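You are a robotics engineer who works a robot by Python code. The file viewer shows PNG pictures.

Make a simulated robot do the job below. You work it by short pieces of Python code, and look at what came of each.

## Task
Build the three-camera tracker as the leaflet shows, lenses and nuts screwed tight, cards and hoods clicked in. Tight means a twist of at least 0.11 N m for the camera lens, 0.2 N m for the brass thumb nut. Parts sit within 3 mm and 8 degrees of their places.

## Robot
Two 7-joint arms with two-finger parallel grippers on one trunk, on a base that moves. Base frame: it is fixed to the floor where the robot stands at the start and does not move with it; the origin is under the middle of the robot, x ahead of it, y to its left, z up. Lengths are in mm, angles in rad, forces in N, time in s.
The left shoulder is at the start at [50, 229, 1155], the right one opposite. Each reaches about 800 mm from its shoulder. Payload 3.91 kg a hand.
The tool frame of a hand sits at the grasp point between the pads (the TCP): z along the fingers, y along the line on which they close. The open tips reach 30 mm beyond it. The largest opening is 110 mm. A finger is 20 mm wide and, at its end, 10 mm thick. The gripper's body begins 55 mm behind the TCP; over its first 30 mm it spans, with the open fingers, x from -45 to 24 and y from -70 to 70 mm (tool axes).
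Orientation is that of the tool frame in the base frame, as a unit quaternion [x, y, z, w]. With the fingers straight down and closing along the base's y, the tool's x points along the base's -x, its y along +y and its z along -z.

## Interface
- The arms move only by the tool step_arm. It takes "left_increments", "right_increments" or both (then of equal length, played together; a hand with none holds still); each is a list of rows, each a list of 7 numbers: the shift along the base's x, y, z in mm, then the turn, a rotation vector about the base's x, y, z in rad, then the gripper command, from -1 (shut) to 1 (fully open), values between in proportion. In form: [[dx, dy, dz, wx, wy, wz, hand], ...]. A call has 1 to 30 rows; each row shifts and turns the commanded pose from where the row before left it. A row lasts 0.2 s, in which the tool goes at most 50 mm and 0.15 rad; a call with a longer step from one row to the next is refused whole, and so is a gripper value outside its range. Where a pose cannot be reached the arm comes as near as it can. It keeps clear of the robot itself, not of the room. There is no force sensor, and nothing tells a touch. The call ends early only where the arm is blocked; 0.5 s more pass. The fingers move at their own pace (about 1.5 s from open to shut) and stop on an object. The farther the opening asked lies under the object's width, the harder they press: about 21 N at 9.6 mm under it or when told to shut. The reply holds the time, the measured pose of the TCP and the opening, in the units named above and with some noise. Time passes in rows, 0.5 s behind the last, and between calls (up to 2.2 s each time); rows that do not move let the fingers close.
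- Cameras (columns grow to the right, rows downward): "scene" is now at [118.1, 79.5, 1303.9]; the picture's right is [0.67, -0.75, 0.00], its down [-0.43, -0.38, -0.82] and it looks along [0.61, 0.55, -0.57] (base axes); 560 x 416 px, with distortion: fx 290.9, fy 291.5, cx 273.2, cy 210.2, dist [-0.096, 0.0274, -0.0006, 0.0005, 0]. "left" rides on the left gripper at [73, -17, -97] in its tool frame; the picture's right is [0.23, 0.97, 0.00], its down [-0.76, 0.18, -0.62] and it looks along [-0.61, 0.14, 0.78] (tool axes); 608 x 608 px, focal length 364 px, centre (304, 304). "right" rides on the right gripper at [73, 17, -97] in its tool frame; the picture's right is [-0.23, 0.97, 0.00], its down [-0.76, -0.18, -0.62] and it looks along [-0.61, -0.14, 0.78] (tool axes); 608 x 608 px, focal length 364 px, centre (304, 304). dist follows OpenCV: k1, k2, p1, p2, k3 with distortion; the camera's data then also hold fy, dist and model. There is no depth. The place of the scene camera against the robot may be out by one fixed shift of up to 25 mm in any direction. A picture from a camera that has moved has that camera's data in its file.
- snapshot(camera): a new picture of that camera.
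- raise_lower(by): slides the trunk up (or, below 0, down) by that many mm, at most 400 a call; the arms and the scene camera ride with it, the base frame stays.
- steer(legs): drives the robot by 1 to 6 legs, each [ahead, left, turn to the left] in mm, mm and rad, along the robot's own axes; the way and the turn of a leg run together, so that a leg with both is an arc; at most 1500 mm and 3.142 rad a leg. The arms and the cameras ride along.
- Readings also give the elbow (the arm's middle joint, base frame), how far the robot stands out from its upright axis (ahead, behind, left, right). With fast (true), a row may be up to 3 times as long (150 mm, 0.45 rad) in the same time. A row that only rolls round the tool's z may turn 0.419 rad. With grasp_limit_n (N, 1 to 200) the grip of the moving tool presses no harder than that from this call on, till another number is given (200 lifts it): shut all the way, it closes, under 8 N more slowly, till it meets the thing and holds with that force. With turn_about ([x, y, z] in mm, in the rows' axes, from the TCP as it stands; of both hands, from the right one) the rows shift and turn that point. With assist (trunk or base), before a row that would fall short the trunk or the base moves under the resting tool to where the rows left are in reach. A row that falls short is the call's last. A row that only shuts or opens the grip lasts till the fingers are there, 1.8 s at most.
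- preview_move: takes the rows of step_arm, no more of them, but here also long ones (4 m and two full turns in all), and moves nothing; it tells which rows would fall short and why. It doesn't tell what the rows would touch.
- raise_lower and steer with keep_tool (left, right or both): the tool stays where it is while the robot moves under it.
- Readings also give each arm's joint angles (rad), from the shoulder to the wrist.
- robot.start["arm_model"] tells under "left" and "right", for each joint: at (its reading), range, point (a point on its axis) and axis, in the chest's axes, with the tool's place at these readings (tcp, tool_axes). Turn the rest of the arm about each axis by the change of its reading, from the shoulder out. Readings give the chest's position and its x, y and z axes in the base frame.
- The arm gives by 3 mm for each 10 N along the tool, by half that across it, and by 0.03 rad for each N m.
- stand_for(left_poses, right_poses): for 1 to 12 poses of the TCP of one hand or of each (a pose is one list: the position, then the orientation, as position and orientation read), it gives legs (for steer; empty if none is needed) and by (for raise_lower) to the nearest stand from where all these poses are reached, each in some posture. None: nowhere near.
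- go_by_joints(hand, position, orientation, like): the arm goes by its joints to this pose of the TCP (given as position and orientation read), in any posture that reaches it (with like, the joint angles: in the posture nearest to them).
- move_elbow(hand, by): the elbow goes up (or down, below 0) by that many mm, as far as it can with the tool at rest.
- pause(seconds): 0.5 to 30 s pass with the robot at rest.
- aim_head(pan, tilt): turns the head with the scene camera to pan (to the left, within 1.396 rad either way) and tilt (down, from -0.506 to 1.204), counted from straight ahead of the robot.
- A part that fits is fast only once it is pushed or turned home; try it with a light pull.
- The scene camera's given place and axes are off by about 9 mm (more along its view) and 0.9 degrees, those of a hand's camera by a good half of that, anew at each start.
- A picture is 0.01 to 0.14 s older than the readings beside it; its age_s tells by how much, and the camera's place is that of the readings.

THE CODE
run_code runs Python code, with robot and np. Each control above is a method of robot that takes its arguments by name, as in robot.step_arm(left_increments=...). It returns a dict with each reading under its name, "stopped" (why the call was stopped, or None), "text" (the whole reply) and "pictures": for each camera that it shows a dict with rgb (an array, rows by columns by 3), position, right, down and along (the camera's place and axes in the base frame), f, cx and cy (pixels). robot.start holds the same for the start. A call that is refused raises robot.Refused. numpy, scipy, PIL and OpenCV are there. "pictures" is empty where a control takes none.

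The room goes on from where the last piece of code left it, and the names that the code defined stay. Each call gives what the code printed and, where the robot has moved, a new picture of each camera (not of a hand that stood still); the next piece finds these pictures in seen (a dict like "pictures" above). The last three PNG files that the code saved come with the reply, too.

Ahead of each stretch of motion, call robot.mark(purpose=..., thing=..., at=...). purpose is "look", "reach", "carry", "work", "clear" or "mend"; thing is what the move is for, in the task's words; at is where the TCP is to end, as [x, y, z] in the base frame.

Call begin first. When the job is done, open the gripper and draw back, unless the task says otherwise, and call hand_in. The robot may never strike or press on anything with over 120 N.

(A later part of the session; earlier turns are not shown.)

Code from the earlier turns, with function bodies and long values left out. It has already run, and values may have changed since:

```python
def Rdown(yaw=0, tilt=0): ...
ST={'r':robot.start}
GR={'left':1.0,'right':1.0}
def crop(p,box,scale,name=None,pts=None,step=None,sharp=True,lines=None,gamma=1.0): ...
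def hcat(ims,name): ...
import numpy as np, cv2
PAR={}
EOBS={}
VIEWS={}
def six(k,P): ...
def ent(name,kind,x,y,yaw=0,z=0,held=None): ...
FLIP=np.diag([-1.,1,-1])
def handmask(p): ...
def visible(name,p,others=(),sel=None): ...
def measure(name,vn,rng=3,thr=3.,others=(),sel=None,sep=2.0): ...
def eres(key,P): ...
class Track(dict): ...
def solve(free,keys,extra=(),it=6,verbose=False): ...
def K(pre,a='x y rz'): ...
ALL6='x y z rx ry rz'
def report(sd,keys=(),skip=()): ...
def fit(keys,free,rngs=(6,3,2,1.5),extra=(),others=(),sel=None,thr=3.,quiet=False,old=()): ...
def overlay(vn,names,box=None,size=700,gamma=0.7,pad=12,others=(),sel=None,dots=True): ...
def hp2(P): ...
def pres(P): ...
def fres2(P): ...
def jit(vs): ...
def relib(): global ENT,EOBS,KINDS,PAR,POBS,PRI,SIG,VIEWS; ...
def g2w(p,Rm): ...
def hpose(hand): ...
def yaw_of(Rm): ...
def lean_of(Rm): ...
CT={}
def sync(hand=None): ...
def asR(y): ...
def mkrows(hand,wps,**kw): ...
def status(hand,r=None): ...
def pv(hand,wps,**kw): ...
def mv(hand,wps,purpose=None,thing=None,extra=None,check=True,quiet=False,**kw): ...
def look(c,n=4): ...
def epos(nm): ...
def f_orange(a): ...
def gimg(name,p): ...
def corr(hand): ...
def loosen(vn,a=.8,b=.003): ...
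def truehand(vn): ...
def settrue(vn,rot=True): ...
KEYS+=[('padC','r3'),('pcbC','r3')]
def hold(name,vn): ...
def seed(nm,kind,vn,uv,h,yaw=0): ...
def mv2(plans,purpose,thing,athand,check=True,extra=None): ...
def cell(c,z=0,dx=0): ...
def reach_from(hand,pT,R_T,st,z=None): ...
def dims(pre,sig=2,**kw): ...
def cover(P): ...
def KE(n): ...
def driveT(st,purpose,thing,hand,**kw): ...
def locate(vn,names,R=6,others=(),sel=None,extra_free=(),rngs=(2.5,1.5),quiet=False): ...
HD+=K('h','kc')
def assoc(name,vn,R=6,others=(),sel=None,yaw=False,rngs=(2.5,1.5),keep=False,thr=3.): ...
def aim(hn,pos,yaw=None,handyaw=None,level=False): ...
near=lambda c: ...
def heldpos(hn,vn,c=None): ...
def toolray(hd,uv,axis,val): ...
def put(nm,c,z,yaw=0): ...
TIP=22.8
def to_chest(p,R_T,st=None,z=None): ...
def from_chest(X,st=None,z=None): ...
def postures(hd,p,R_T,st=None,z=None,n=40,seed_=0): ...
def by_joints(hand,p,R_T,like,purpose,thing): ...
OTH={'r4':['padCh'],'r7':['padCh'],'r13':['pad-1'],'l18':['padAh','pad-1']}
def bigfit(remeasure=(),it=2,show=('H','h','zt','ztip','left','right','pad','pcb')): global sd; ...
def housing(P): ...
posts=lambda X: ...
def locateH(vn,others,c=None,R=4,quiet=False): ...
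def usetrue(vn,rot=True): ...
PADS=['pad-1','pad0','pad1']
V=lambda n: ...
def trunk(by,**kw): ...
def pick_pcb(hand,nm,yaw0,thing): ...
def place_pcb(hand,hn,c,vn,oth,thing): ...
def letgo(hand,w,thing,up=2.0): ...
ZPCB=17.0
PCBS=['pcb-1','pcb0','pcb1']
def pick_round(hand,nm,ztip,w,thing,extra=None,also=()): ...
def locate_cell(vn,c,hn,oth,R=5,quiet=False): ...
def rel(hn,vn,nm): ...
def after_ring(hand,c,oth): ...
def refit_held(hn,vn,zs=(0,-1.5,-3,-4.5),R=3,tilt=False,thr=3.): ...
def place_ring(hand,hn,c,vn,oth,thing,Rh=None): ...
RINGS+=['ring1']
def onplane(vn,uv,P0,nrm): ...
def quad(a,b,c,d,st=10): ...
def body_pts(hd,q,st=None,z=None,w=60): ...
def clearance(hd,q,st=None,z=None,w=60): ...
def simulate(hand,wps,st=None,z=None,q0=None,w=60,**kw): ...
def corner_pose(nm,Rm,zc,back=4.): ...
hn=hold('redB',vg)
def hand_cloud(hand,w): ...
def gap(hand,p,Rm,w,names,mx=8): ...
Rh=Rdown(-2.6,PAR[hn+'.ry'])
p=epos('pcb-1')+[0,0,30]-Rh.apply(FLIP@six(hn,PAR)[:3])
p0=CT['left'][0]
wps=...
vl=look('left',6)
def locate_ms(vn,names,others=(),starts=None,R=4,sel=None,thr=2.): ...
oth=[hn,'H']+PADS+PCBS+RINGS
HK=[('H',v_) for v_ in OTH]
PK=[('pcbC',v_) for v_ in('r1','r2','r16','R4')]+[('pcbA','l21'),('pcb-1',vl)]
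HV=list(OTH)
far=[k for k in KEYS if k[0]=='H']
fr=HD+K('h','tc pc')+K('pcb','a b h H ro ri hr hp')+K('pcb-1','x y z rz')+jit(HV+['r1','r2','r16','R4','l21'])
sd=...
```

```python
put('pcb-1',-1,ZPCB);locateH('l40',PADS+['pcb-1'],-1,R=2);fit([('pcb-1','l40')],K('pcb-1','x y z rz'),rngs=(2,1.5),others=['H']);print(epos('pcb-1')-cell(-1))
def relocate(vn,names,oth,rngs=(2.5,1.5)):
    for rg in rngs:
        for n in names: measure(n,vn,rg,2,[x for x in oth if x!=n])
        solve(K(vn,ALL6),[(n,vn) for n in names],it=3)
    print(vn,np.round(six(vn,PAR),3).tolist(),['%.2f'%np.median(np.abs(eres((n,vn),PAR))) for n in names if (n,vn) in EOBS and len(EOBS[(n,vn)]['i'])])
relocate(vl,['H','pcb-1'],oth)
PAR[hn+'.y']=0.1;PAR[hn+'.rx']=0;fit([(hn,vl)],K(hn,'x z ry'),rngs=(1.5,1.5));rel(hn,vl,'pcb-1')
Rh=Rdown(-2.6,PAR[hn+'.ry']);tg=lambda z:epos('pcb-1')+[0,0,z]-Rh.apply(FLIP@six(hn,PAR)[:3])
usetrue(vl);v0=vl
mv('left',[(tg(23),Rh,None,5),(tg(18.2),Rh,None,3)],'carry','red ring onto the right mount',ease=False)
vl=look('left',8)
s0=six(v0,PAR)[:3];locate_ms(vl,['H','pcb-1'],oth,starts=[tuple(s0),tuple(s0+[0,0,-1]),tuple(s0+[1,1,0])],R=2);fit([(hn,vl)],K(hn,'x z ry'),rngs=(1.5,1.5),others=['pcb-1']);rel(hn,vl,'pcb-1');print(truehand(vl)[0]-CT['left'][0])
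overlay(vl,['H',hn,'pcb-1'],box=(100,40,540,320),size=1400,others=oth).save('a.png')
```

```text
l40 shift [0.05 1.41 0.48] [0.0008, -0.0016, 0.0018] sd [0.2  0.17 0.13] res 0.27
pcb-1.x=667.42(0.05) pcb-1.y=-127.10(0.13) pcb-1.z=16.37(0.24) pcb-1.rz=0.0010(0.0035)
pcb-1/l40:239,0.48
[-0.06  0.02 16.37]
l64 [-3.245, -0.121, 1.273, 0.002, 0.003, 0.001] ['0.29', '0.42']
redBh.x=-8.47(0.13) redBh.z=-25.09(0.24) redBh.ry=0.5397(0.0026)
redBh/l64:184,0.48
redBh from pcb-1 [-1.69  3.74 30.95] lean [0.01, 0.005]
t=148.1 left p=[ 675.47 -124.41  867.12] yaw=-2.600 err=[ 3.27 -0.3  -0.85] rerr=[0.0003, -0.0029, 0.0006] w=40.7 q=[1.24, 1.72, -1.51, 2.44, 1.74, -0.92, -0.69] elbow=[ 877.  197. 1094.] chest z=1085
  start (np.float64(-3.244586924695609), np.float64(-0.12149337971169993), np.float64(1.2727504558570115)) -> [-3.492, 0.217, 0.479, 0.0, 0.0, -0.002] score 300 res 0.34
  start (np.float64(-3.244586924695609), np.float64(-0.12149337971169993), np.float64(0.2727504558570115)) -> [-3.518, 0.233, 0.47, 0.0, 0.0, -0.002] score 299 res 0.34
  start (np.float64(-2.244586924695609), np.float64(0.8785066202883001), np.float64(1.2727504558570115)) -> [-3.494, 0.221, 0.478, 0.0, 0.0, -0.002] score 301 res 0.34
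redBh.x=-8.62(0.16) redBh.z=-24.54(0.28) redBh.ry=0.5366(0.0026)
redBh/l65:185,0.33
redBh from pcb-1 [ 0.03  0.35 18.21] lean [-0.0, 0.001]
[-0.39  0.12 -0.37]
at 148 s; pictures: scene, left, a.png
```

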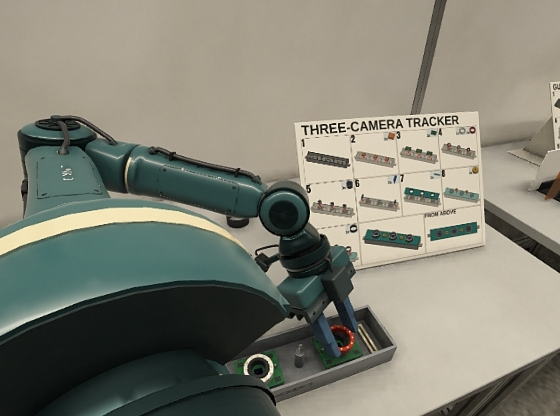

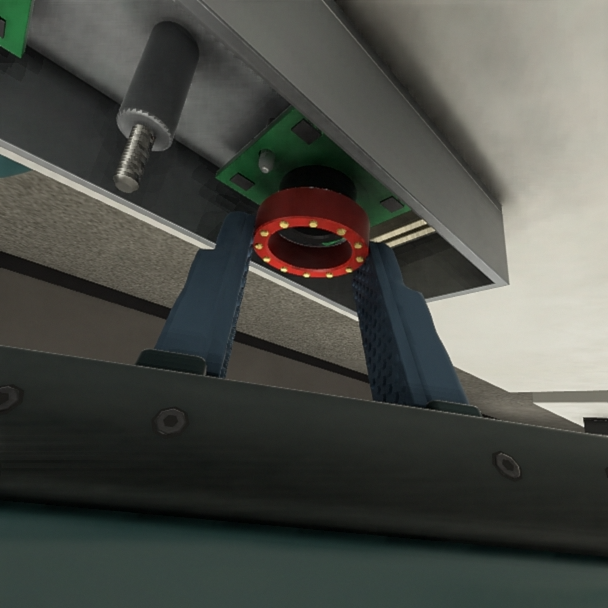

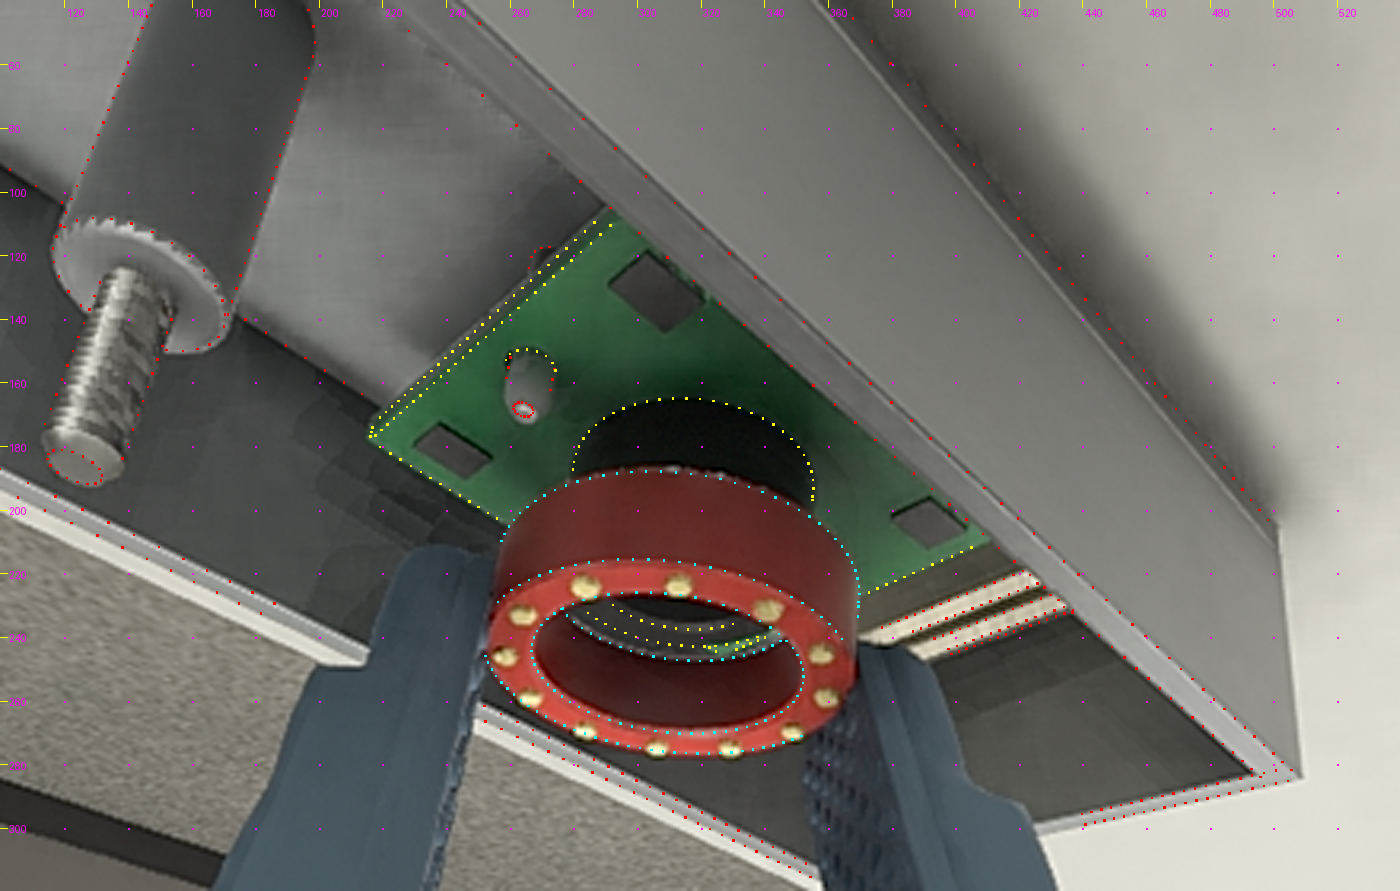

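```python
PAR[hn+'.x'],PAR[hn+'.z']=-8.45,-25.1;fit([(hn,vl)],K(hn,'x'),rngs=(1.5,),others=['pcb-1'],quiet=True);rel(hn,vl,'pcb-1')
usetrue(vl,False);v0=vl
mv('left',[(tg(17.2),Rh,None,3),(tg(13),Rh,None,2)],'carry','red ring onto the right mount',ease=False)
vl=look('left',8)
s0=six(v0,PAR)[:3];locate_ms(vl,['H','pcb-1'],oth,starts=[tuple(s0),tuple(s0+[0,0,1])],R=2);rel(hn,vl,'pcb-1');print(truehand(vl)[0]-CT['left'][0])
overlay(vl,['H',hn,'pcb-1'],box=(200,120,420,300),size=900,others=oth).save('a.png')
```

```text
redBh from pcb-1 [-0.39  0.1  17.85] lean [-0.0, 0.001]
t=149.0 left p=[ 674.51 -125.45  862.74] yaw=-2.604 err=[ 2.25 -1.39  0.01] rerr=[-0.0015, -0.0043, -0.0016] w=40.7 q=[1.24, 1.71, -1.52, 2.44, 1.72, -0.91, -0.7] elbow=[ 874.  196. 1093.] chest z=1085
  start (np.float64(-3.494410053886982), np.float64(0.22142705011854438), np.float64(0.4778439000242625)) -> [-2.427, 1.366, 0.897, 0.003, 0.001, 0.001] score 266 res 0.39
  start (np.float64(-3.494410053886982), np.float64(0.22142705011854438), np.float64(1.4778439000242625)) -> [-2.382, 1.331, 0.903, 0.003, 0.001, 0.001] score 267 res 0.38
redBh from pcb-1 [-0.01  0.05 13.74] lean [-0.001, 0.0]
[-0.1   0.01  0.77]
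at 149 s; pictures: scene, left, a.png
```

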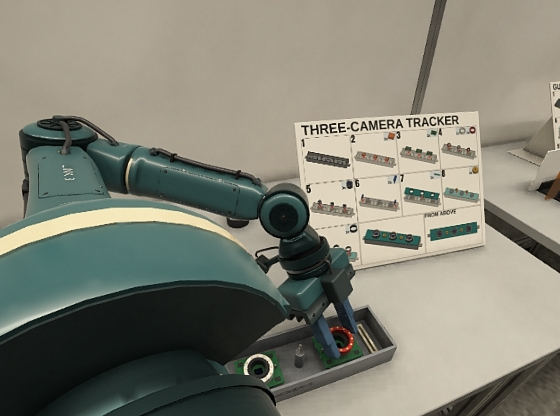

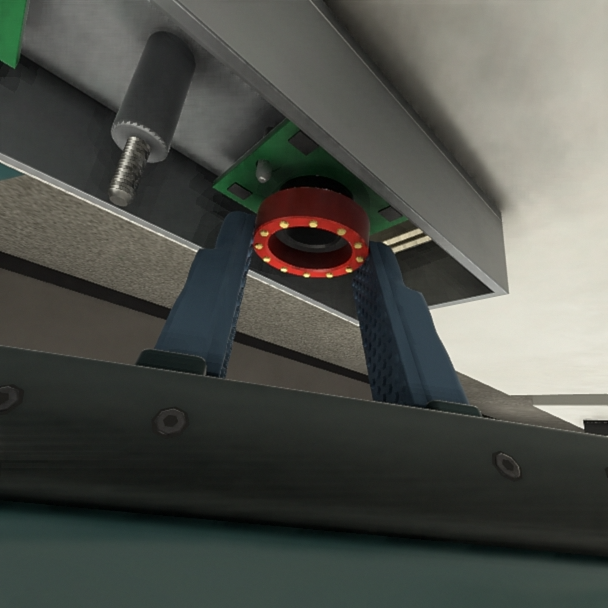

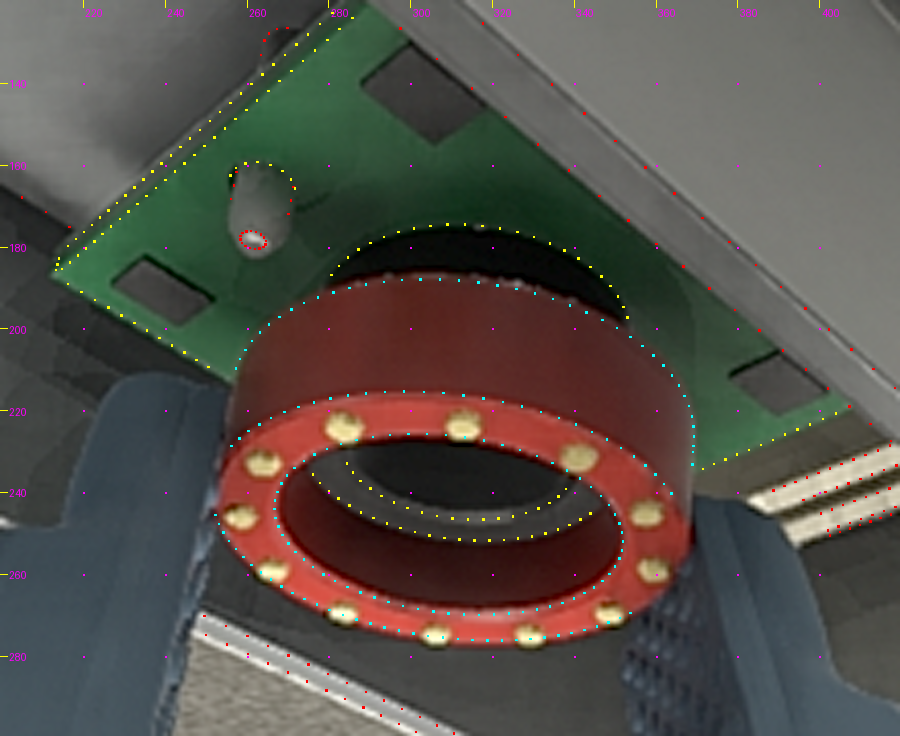

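```python
mv('left',[(tg(2.6),Rh,None,3.5)],'carry','red ring onto the right mount',ease=False,quiet=True)
letgo('left',47,'red ring on the right board',up=0)
v0=vl;vl=look('left',6);s0=six(v0,PAR)[:3]
ent('ring-1','ring',0,0);put('ring-1',-1,ZPCB+PAR['pcb.h']-0.4);RINGS+=['ring-1'];oth=['H']+PADS+PCBS+RINGS
locate_ms(vl,['H','pcb-1'],oth,starts=[tuple(s0)],R=2)
fit([('ring-1',vl)],K('ring-1','x y z'),rngs=(3,2,1.5),others=oth);print(epos('ring-1')-epos('pcb-1'))
overlay(vl,['ring-1','pcb-1'],box=(200,130,420,310),size=800,others=oth).save('a.png')
# plan the upright pick of the far lens
pL=epos('lensC')
for yw in(-1.0,-1.4,-1.8):
    for q,e,m in sorted([o for o in postures('left',pL+[0,0,TIP+12],yw,n=60) if o[0][2]<0 and o[0][4]>0 and o[0][5]<0],key=lambda o:o[1][2])[::3]: print(yw,q,np.round(e),clearance('left',q,w=50))
```

```text
start (np.float64(-2.3824804305542195), np.float64(1.3312320220706548), np.float64(0.9032062840177767)) -> [-2.598, 0.139, 0.199, 0.001, -0.0, 0.0] score 240 res 0.44
ring-1.x=667.83(0.16) ring-1.y=-126.85(0.13) ring-1.z=20.46(0.13)
ring-1/l67:125,0.24
[0.41 0.25 4.1 ]
-1.0 [ 0.84  1.02 -0.34  0.9   0.92 -1.76 -0.11] [868.  30. 988.] fore 25 wall 96 low body 87
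-1.0 [ 1.54  1.21 -1.74  0.9   1.69 -1.41 -0.02] [ 887.   45. 1078.] fore 22 wall 96 low body 87
-1.0 [ 1.94  1.11 -2.51  0.9   2.1  -1.23 -0.08] [ 881.   26. 1124.] fore 13 wall 96 low body 87
-1.4 [ 0.98  1.14 -0.74  0.9   1.21 -1.64 -0.44] [ 879.   43. 1019.] fore 26 wall 101 low body 87
-1.4 [ 1.86  1.15 -2.33  0.9   1.98 -1.27 -0.45] [ 884.   33. 1112.] fore 16 wall 101 low body 87
-1.8 [ 0.8   0.9  -0.03  0.9   0.63 -1.85 -1.01] [854.   9. 965.] fore 20 wall 105 low body 87
-1.8 [ 1.95  1.11 -2.52  0.9   2.11 -1.22 -0.88] [ 881.   26. 1124.] fore 13 wall 105 low body 87
at 151 s; pictures: scene, left, a.png
```

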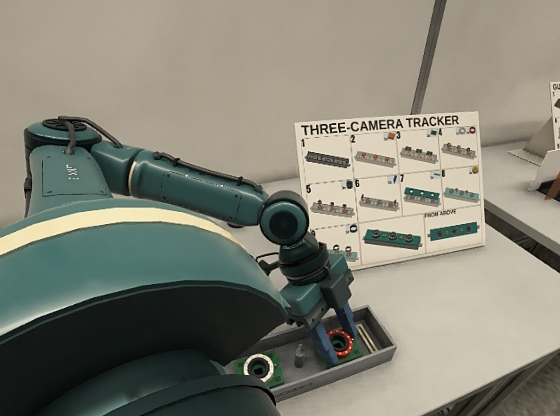

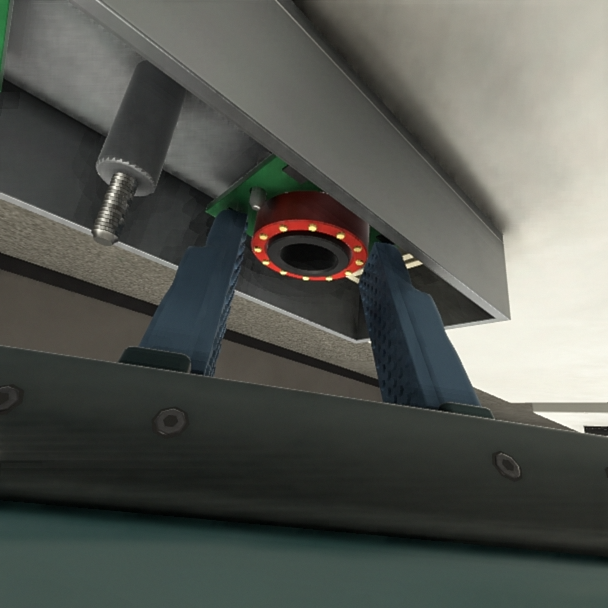

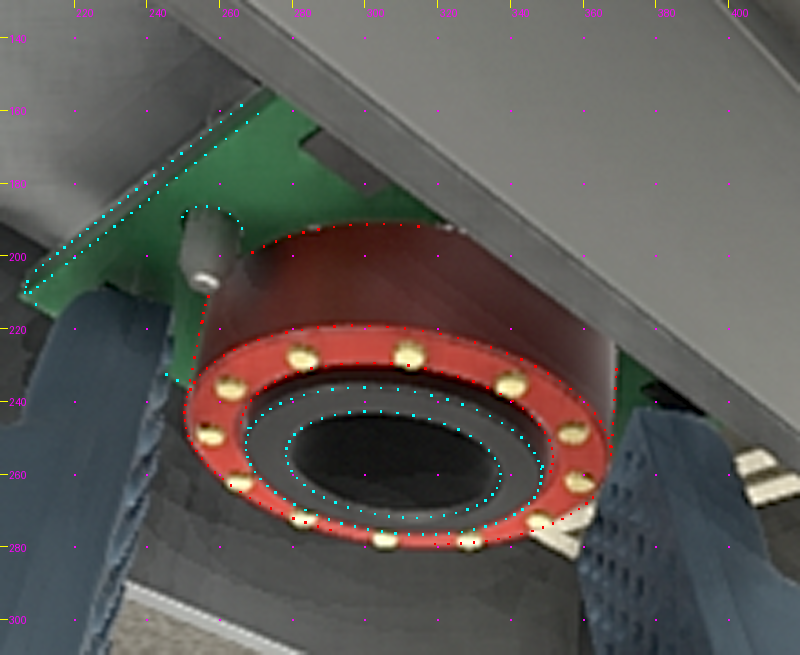

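```python
p0=CT['left'][0];ZT=PAR['zt']
wps=[([p0[0],p0[1],895],None,None,22),([800,-50,915],Rdown(-2.0,0.3),50),([1040,-60,915],Rdown(-1.4)),([pL[0],pL[1]+45,892],None,None,30),([pL[0],pL[1],880],None,None,20)]
simulate('left',wps,w=50)
mv('left',wps,'reach','camera lens (far)')
print(clearance('left',ST['r']['left_joint angles'],w=50))
vl=look('left',6);locate(vl,['lensC'],R=5);usetrue(vl);vs=look('scene',6)
hcat([overlay(vl,['lensC','nutB'],box=(180,100,440,400),size=800),crop(VIEWS[vs],(200,80,340,240),5)],'a.png')
```

```text
sim end q [ 1.26  1.21 -1.12  0.92  1.39 -1.63 -0.41] e 0.000 worst (17, 'fore', array([1067., -191.,  880.])) end: fore 17 wall 101 low body 124
t=155.3 left p=[1069.87 -191.54  879.7 ] yaw=-1.401 err=[ 2.44 -0.45 -0.3 ] rerr=[0.0026, -0.0026, -0.001] w=49.6 q=[1.29, 1.22, -1.18, 0.92, 1.42, -1.61, -0.41] elbow=[ 885.   48. 1062.] chest z=1090
fore 18 wall 100 low body 124
l68 shift [-1.03  1.   -0.2 ] [0.0024, 0.0015, -0.0005] sd [0.39 0.39 0.26]

lensC/l68:149,0.21
at 155 s; pictures: scene, left, a.png
```

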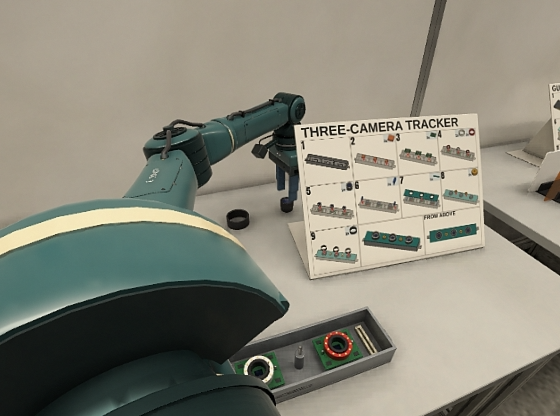

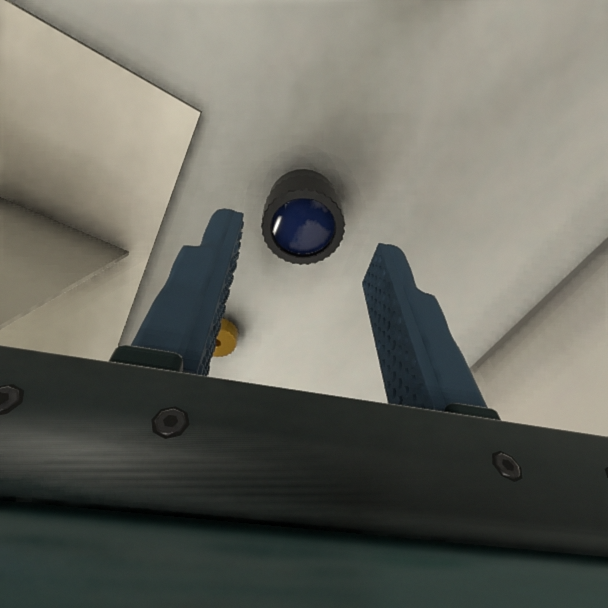

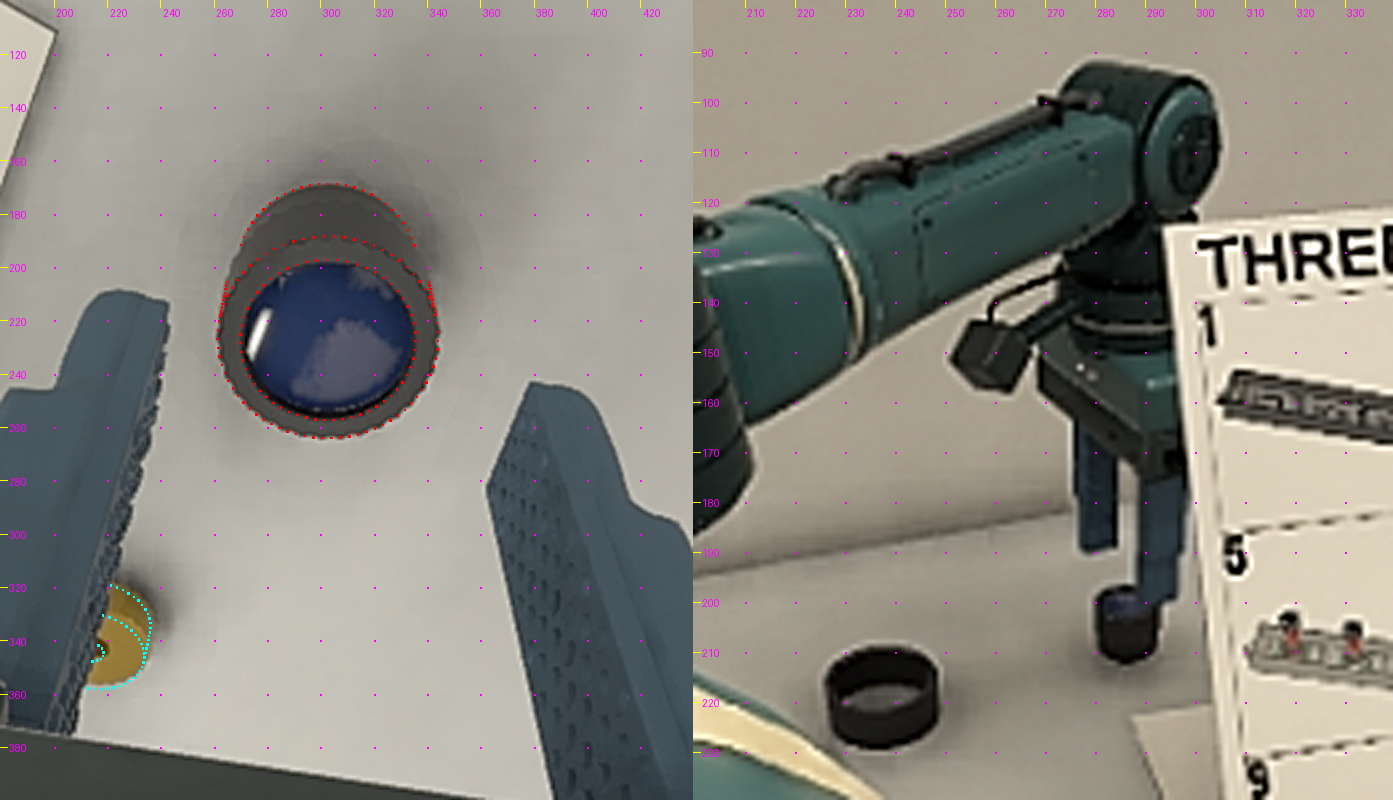

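```python
hn,vg=pick_round('left','lensC',14,0,'camera lens')
print(clearance('left',ST['r']['left_joint angles'],w=35))
p0=CT['left'][0];YS=0.35
p,Rm=aim(hn,epos('pcb-1')+[0,0,PAR['pcb.H']+16],handyaw=YS)
wps=[(p0+[0,0,5],None,None,5),(p0+[0,8,35],None,None,20),([1060,-110,905],None,None,30),([1000,-40,915],-1.2),([780,-40,915],-0.3),(p+[10,10,20],Rm),(p,None,None,12)]
simulate('left',wps,w=35);print(pv('left',wps))
```

```text
t=157.5 left p=[1067.87 -193.06  843.96] yaw=-1.399 err=[ 0.43 -1.97 -0.37] rerr=[0.0023, -0.0006, 0.0022] w=34.7 q=[1.21, 1.2, -1.19, 0.91, 1.44, -1.53, -0.41] elbow=[ 885.   52. 1050.] chest z=1090
l70 shift [-0.67  2.35  0.91] [0.0015, 0.0001, 0.0004] sd [0.33 0.31 0.23]

lensC/l70:119,0.34
lensCh [0.695, 0.094, -37.242, -0.001, -0.004, 1.399]
fore 25 wall 102 low body 89
sim end q [ 1.01  1.25 -0.99  2.47  1.49 -1.73  2.82] e 0.000 worst (21, 'fore', array([1067., -187.,  865.])) end: finger 151 wall 281 low body 138
True
at 158 s; pictures: scene, left
```

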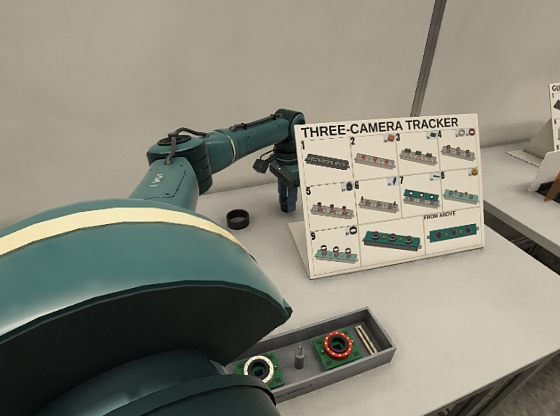

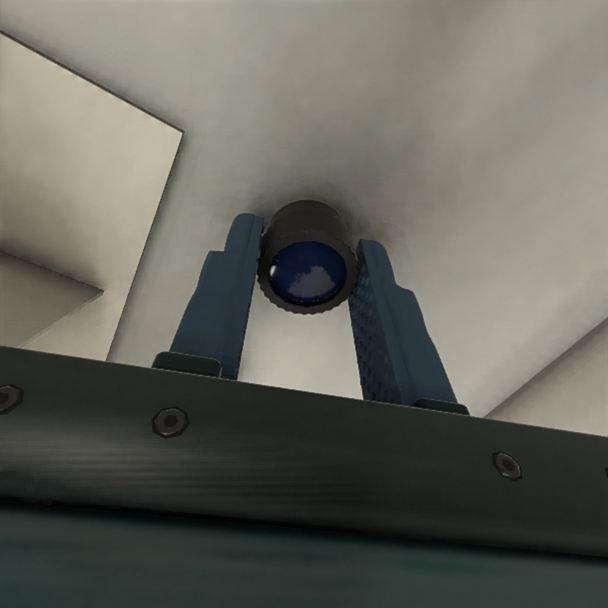

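```python
mv('left',wps,'carry','camera lens to the right mount')
print([l for l in ST['r']['text'].split('\n') if 'allow' in l])
vl=look('left',6);refit_held(hn,vl,zs=(0,),R=1.5)
for c in(-1,0,1): put('ring%d'%c,c,ZPCB+PAR['pcb.h'])
put('pcb-1',-1,ZPCB)
oth=[hn,'H']+PADS+PCBS+RINGS
locate_ms(vl,['H','pcb-1'],oth,starts=[(-1,0,0),(-1,0,1.5)],R=5);rel(hn,vl,'pcb-1')
fit([('ring-1',vl)],K('ring-1','x y z'),rngs=(2,1.5),others=oth);print(epos('ring-1')-epos('pcb-1'))
overlay(vl,['H',hn,'pcb-1','ring-1'],box=(60,40,560,400),size=1400,others=oth).save('a.png')
```

```text
t=163.0 left p=[ 668.83 -129.07  894.24] yaw=0.352 err=[ 2.03 -1.65  0.7 ] rerr=[-0.0022, -0.002, 0.0018] w=34.6 q=[1.17, 1.29, -1.16, 2.48, 1.52, -1.67, 2.83] elbow=[ 891.   70. 1053.] chest z=1089
["left joints allow a turn about the tool's z of: [5.76, -0.175]"]
lensCh [-0.214, 0.104, -36.13, 0.0, 0.0, 1.399] res 0.41 n 123
  start (-1, 0, 0) -> [-1.695, 0.597, -0.291, 0.002, 0.006, 0.001] score 624 res 0.22
  start (-1, 0, 1.5) -> [-1.707, 0.596, -0.293, 0.002, 0.006, 0.001] score 622 res 0.22
lensCh from pcb-1 [-1.35 -1.05 33.04] lean [0.004, 0.0]
ring-1.x=667.16(0.12) ring-1.y=-127.41(0.10) ring-1.z=20.82(0.49)
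ring-1/l71:108,0.15
[-0.32 -0.3   3.82]
at 163 s; pictures: scene, left, a.png
```

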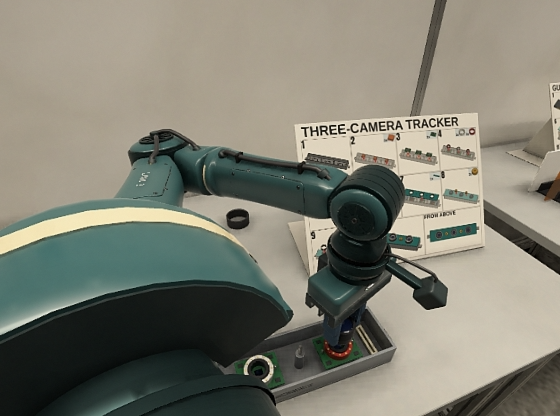

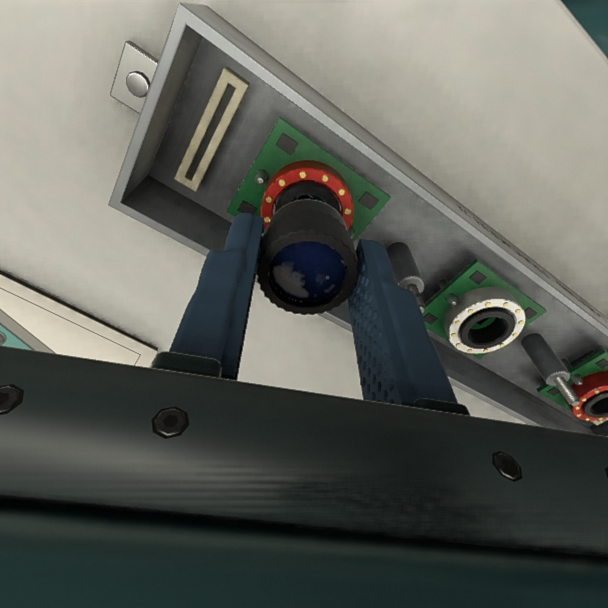

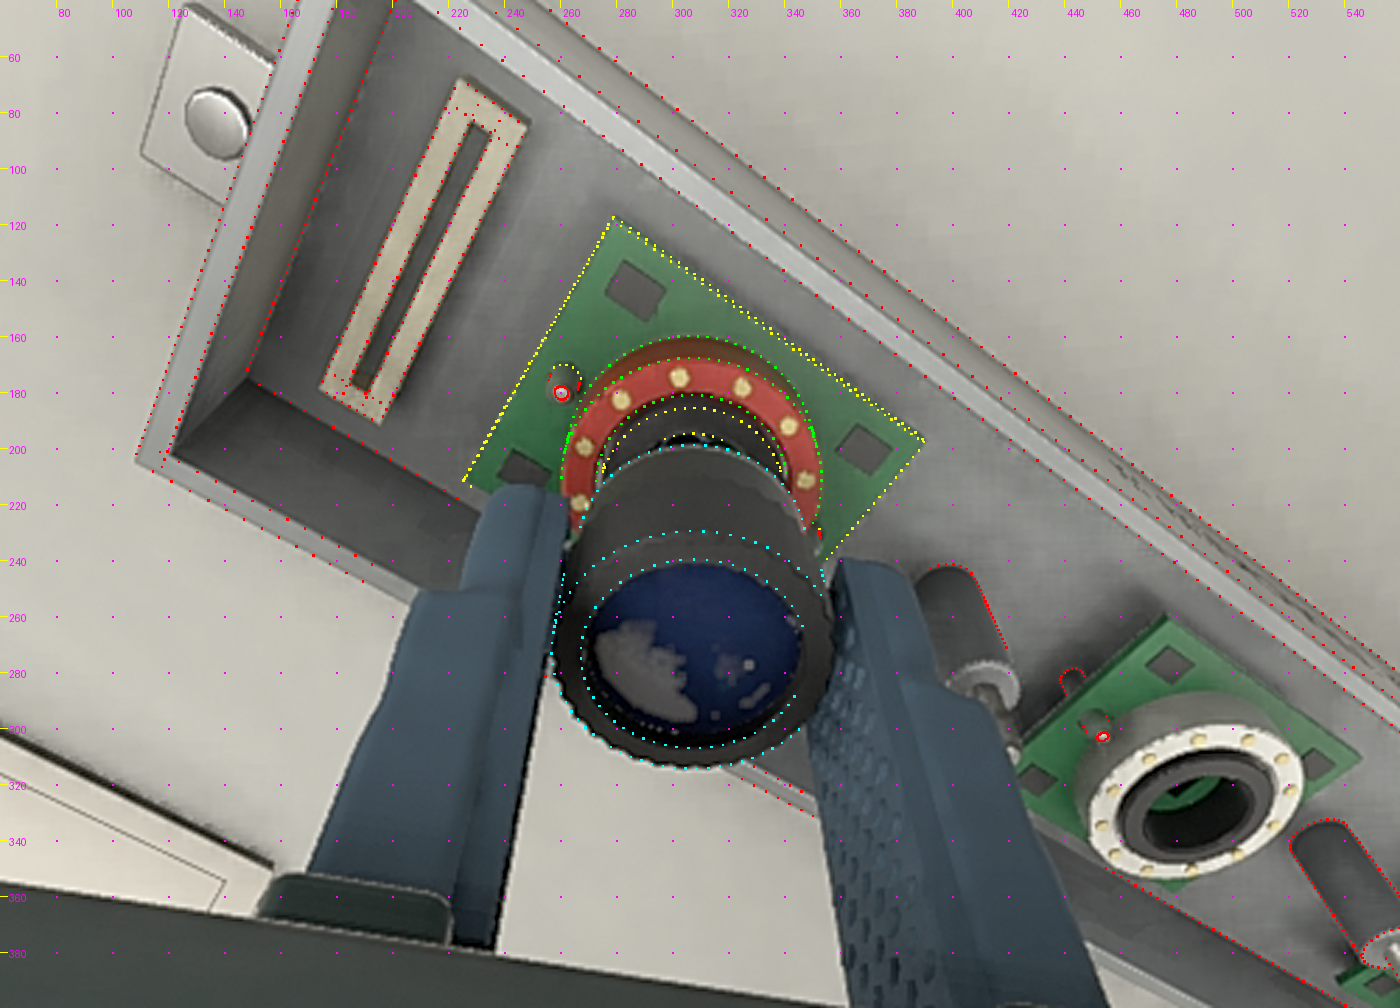

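```python
for c in(0,1): fit([('ring%d'%c,vl)],K('ring%d'%c,'x y z'),rngs=(2,1.5),others=oth)
for c in(-1,0,1): put('ring%d'%c,c,ZPCB+PAR['pcb.h']+0.3)
PAR[hn+'.z']=-36.7;PAR[hn+'.y']=0.05;fit([(hn,vl)],K(hn,'x'),rngs=(2,1.5))
def lens_to(hn,c,z,yw): return aim(hn,epos('pcb%d'%c)+[0,0,PAR['pcb.H']+z],handyaw=yw)
usetrue(vl);v0=vl
p,Rm=lens_to(hn,-1,1.5,YS)
mv('left',[(p+[0,0,6],Rm,None,6),(p,Rm,None,4)],'carry','camera lens into the right mount',ease=False)
vl=look('left',6);s0=six(v0,PAR)[:3]
locate_ms(vl,['H','pcb-1'],oth,starts=[tuple(s0)],R=2);rel(hn,vl,'pcb-1');print(assoc(hn,vl,R=1))
overlay(vl,['H',hn,'pcb-1'],box=(190,100,440,340),size=900,others=oth).save('a.png')
```

```text
ring0.x=667.89(0.14) ring0.y=-3.25(0.38) ring0.z=20.29(0.37)
ring0/l71:147,0.14
ring1.x=667.25(0.41) ring1.y=119.12(1.49) ring1.z=21.92(0.86)
ring1/l71:62,0.28
lensCh.x=0.11(0.04)
lensCh/l71:122,0.51
t=164.2 left p=[ 670.95 -129.31  878.47] yaw=0.352 err=[ 3.56 -2.1  -0.66] rerr=[-0.0004, 0.0003, 0.0017] w=34.6 q=[1.13, 1.29, -1.19, 2.48, 1.46, -1.63, 2.82] elbow=[ 890.   74. 1051.] chest z=1089
  start (np.float64(-1.6954190591148315), np.float64(0.5971707213664706), np.float64(-0.2906361423875694)) -> [-2.544, 1.844, 0.805, 0.002, 0.006, 0.001] score 622 res 0.19
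lensCh from pcb-1 [ 0.2  -0.02 17.78] lean [0.006, -0.001]
[  0.14   0.1  -36.7    0.     0.     1.4 ]
at 164 s; pictures: scene, left, a.png
```

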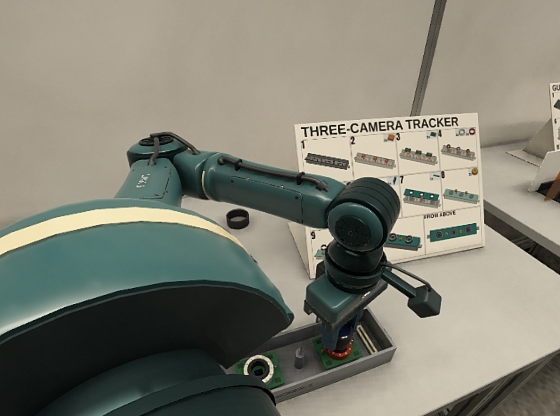

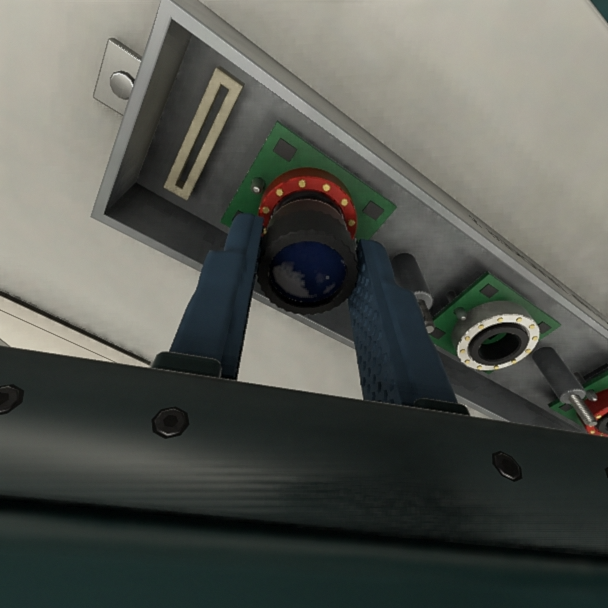

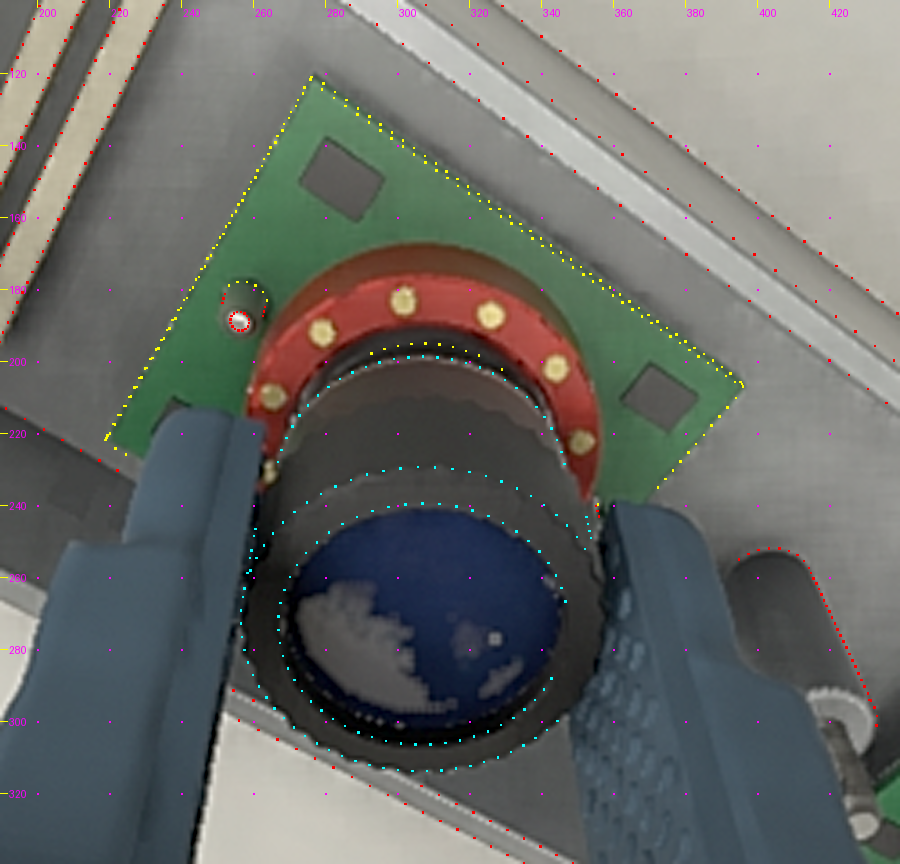

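```python
import inspect
print(vl,hn,oth,YS,CT,GR)
status('left');status('right')
print(six(hn,PAR),six(vl,PAR))
from PIL import Image
a=robot.snapshot(camera='left')['pictures']['left']['rgb'];b=robot.snapshot(camera='scene')['pictures']['scene']['rgb']
Image.fromarray(a).resize((1000,1000),Image.LANCZOS).save('a.png');Image.fromarray(b).resize((1120,832),Image.LANCZOS).save('b.png')
print([k for k in PAR if k.startswith('lens') or k.startswith('L.')][:40])
```

```text
l72 lensCh ['lensCh', 'H', 'pad-1', 'pad0', 'pad1', 'pcb-1', 'pcb0', 'pcb1', 'ring0', 'ring1', 'ring-1'] 0.35 {'left': (array([ 667.39, -127.2 ,  879.13]), Rotation.from_matrix(array([[-0.94, -0.34,  0.  ],
                            [-0.34,  0.94,  0.  ],
                            [-0.  ,  0.  , -1.  ]]))), 'right': (array([ 173.81, -251.18,  926.76]), Rotation.from_matrix(array([[-0.89,  0.46,  0.  ],
                            [ 0.46,  0.89,  0.  ],
                            [-0.  ,  0.01, -1.  ]])))} {'left': -1.0, 'right': -0.1636363636363637}
t=164.2 left p=[ 670.95 -129.31  878.47] yaw=0.352 err=[ 3.56 -2.1  -0.66] rerr=[-0.0004, 0.0003, 0.0017] w=34.6 q=[1.13, 1.29, -1.19, 2.48, 1.46, -1.63, 2.82] elbow=[ 890.   74. 1051.] chest z=1089
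t=164.2 right p=[ 176.18 -254.67  924.32] yaw=-0.485 err=[ 2.37 -3.49 -2.44] rerr=[-0.0014, 0.0001, -0.0017] w=46.0 q=[2.24, 1.27, -2.16, 2.49, 1.73, -1.45, 0.34] elbow=[-119. -187. 1147.] chest z=1089
[  0.11   0.05 -36.7    0.     0.     1.4 ] [-2.54  1.84  0.81  0.    0.01  0.  ]
['lens.r', 'lens.z0', 'lens.h', 'lens.sr', 'lensB.x', 'lensB.y', 'lensB.z', 'lensB.rx', 'lensB.ry', 'lensB.rz', 'lensC.x', 'lensC.y', 'lensC.z', 'lensC.rx', 'lensC.ry', 'lensC.rz', 'lensA.x', 'lensA.y', 'lensA.z', 'lensA.rx', 'lensA.ry', 'lensA.rz', 'lens.r2', 'lens.z1', 'lens.ri', 'lensCh.x', 'lensCh.y', 'lensCh.z', 'lensCh.rx', 'lensCh.ry', 'lensCh.rz']
at 164 s; pictures: a.png, b.png
```

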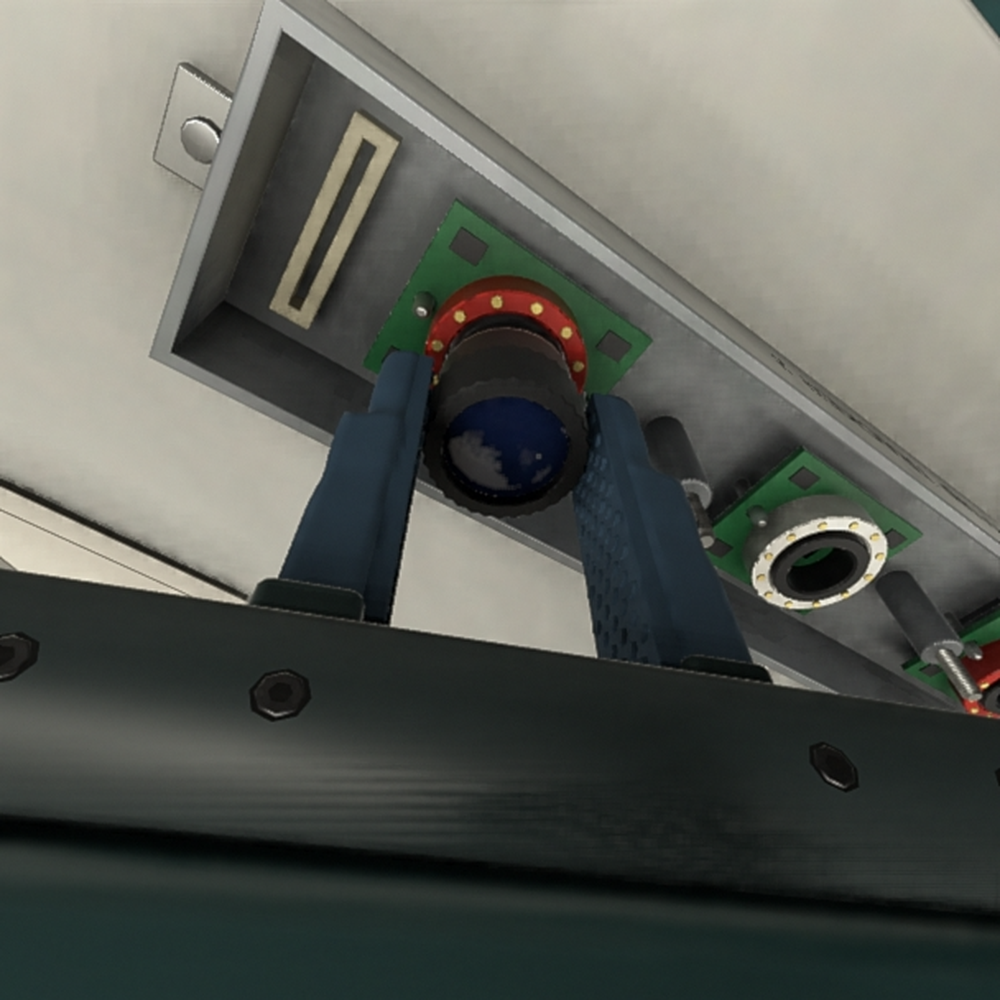

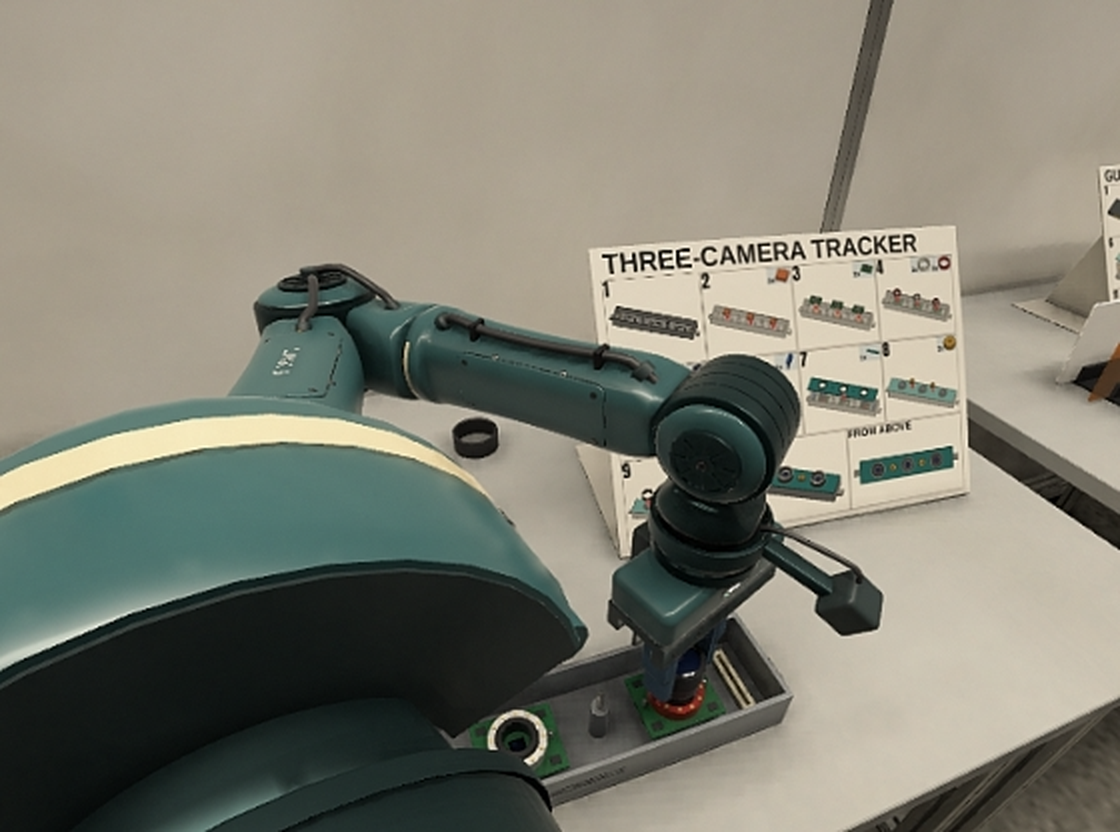

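```python
usetrue(vl,False)
p0,R0=hpose('left')
pt,Rt=lens_to(hn,-1,-2.2,YS);print(CT['left'][0],pt)
mv('left',[(pt,Rt,None,1.5)],'carry','camera lens into the right camera mount')
p1,R1=hpose('left');print('moved',p1-p0)
vl=look('left',6);locate_cell(vl,-1,hn,oth);rel(hn,vl,'pcb-1');print(PAR['pcb.H'],PAR['lens.z0'],PAR['lens.z1'],PAR['lens.sr'])
overlay(vl,[hn,'pcb-1','ring-1'],size=900).save('a.png')
```

```text
[ 667.81 -127.27  879.01] [ 667.39 -127.2   875.43]
t=165.2 left p=[ 670.16 -128.21  874.79] yaw=0.352 err=[ 2.77 -1.01 -0.64] rerr=[-0.0016, 0.0008, 0.0015] w=34.6 q=[1.12, 1.3, -1.19, 2.48, 1.45, -1.62, 2.82] elbow=[ 890.   81. 1053.] chest z=1089
moved [-0.79  1.1  -3.68]
l73 shift [-1.97  0.61  0.97] [0.0022, 0.0042, 0.0008] sd [0.25 0.23 0.28] res 0.23
pcb-1 at [ 0.02 -0.03 17.  ] n 89 res 0.24
lensCh from pcb-1 [ 0.15 -0.07 14.38] lean [0.005, -0.001]
16.4032882184093 5.600453544885129 16.995508276654025 10.0
at 165 s; pictures: scene, left, a.png
```

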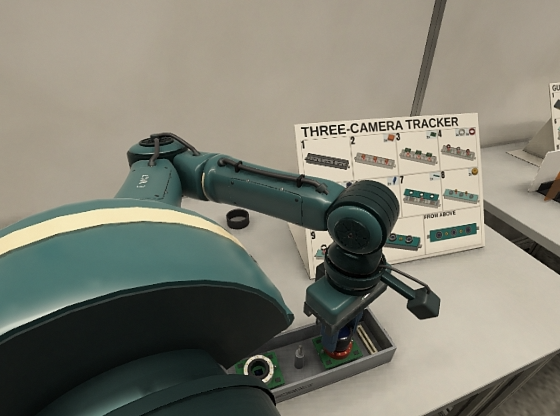

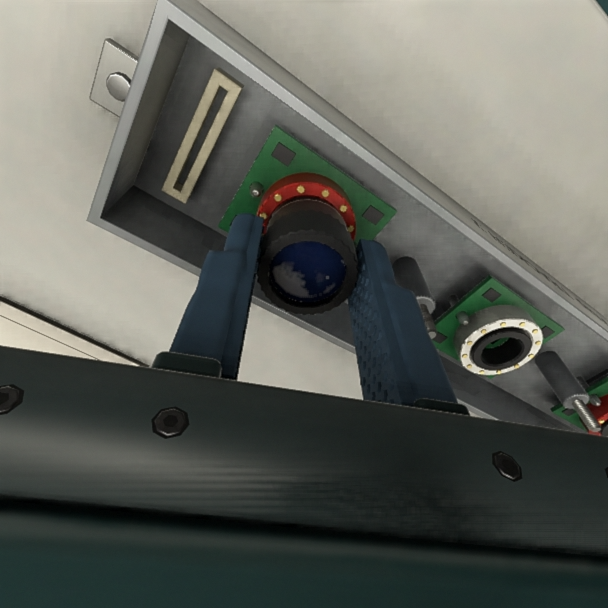

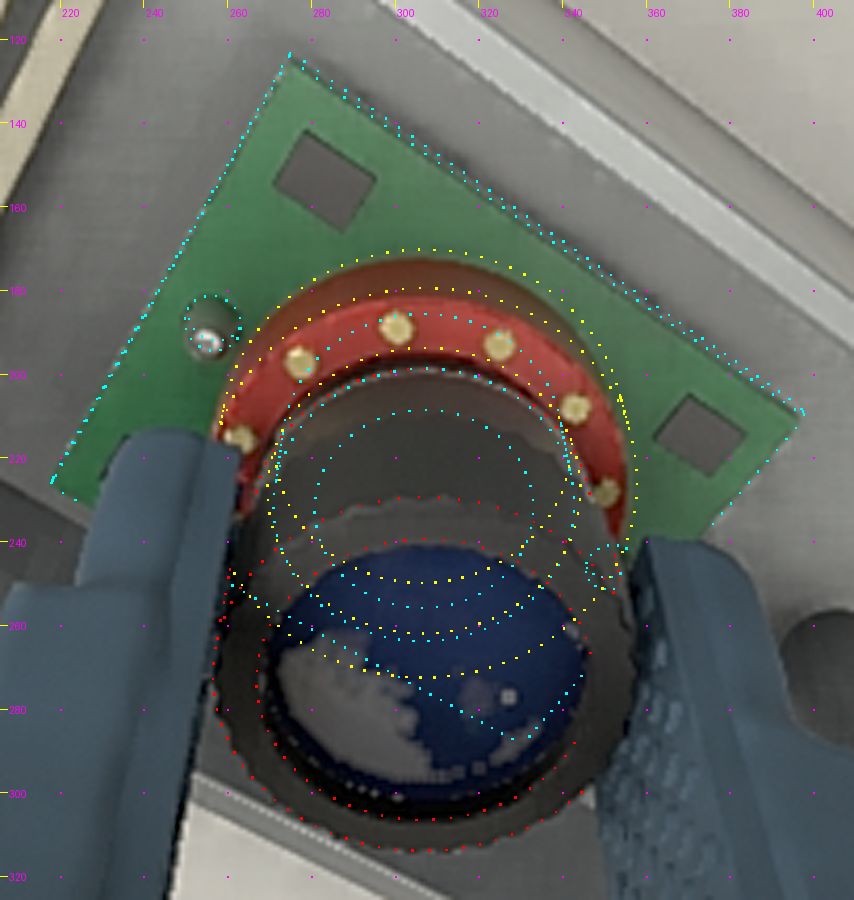

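```python
p0,R0=hpose('left')
mv('left',[(CT['left'][0]+[0,0,-2.2],None,None,1.5)],'carry','camera lens into the right camera mount')
p1,R1=hpose('left');print('moved',p1-p0)
vl=look('left',6);locate_cell(vl,-1,hn,oth);rel(hn,vl,'pcb-1')
refit_held(hn,vl,zs=(0,))
```

```text
t=165.7 left p=[ 670.09 -128.23  874.64] yaw=0.351 err=[ 2.7  -1.02  1.41] rerr=[-0.0012, 0.0002, 0.0014] w=34.6 q=[1.12, 1.29, -1.19, 2.48, 1.45, -1.63, 2.82] elbow=[ 886.   78. 1050.] chest z=1090
moved [-0.07 -0.02 -0.15]
l74 shift [-1.95  0.6   1.  ] [0.0023, 0.0041, 0.0007] sd [0.25 0.23 0.28] res 0.22
pcb-1 at [-0.04 -0.06 17.  ] n 88 res 0.29
lensCh from pcb-1 [ 0.2  -0.06 14.27] lean [0.004, -0.001]
lensCh [-0.399, -0.111, -35.698, 0.0, 0.0, 1.399] res 0.48 n 122
at 166 s; pictures: scene
```

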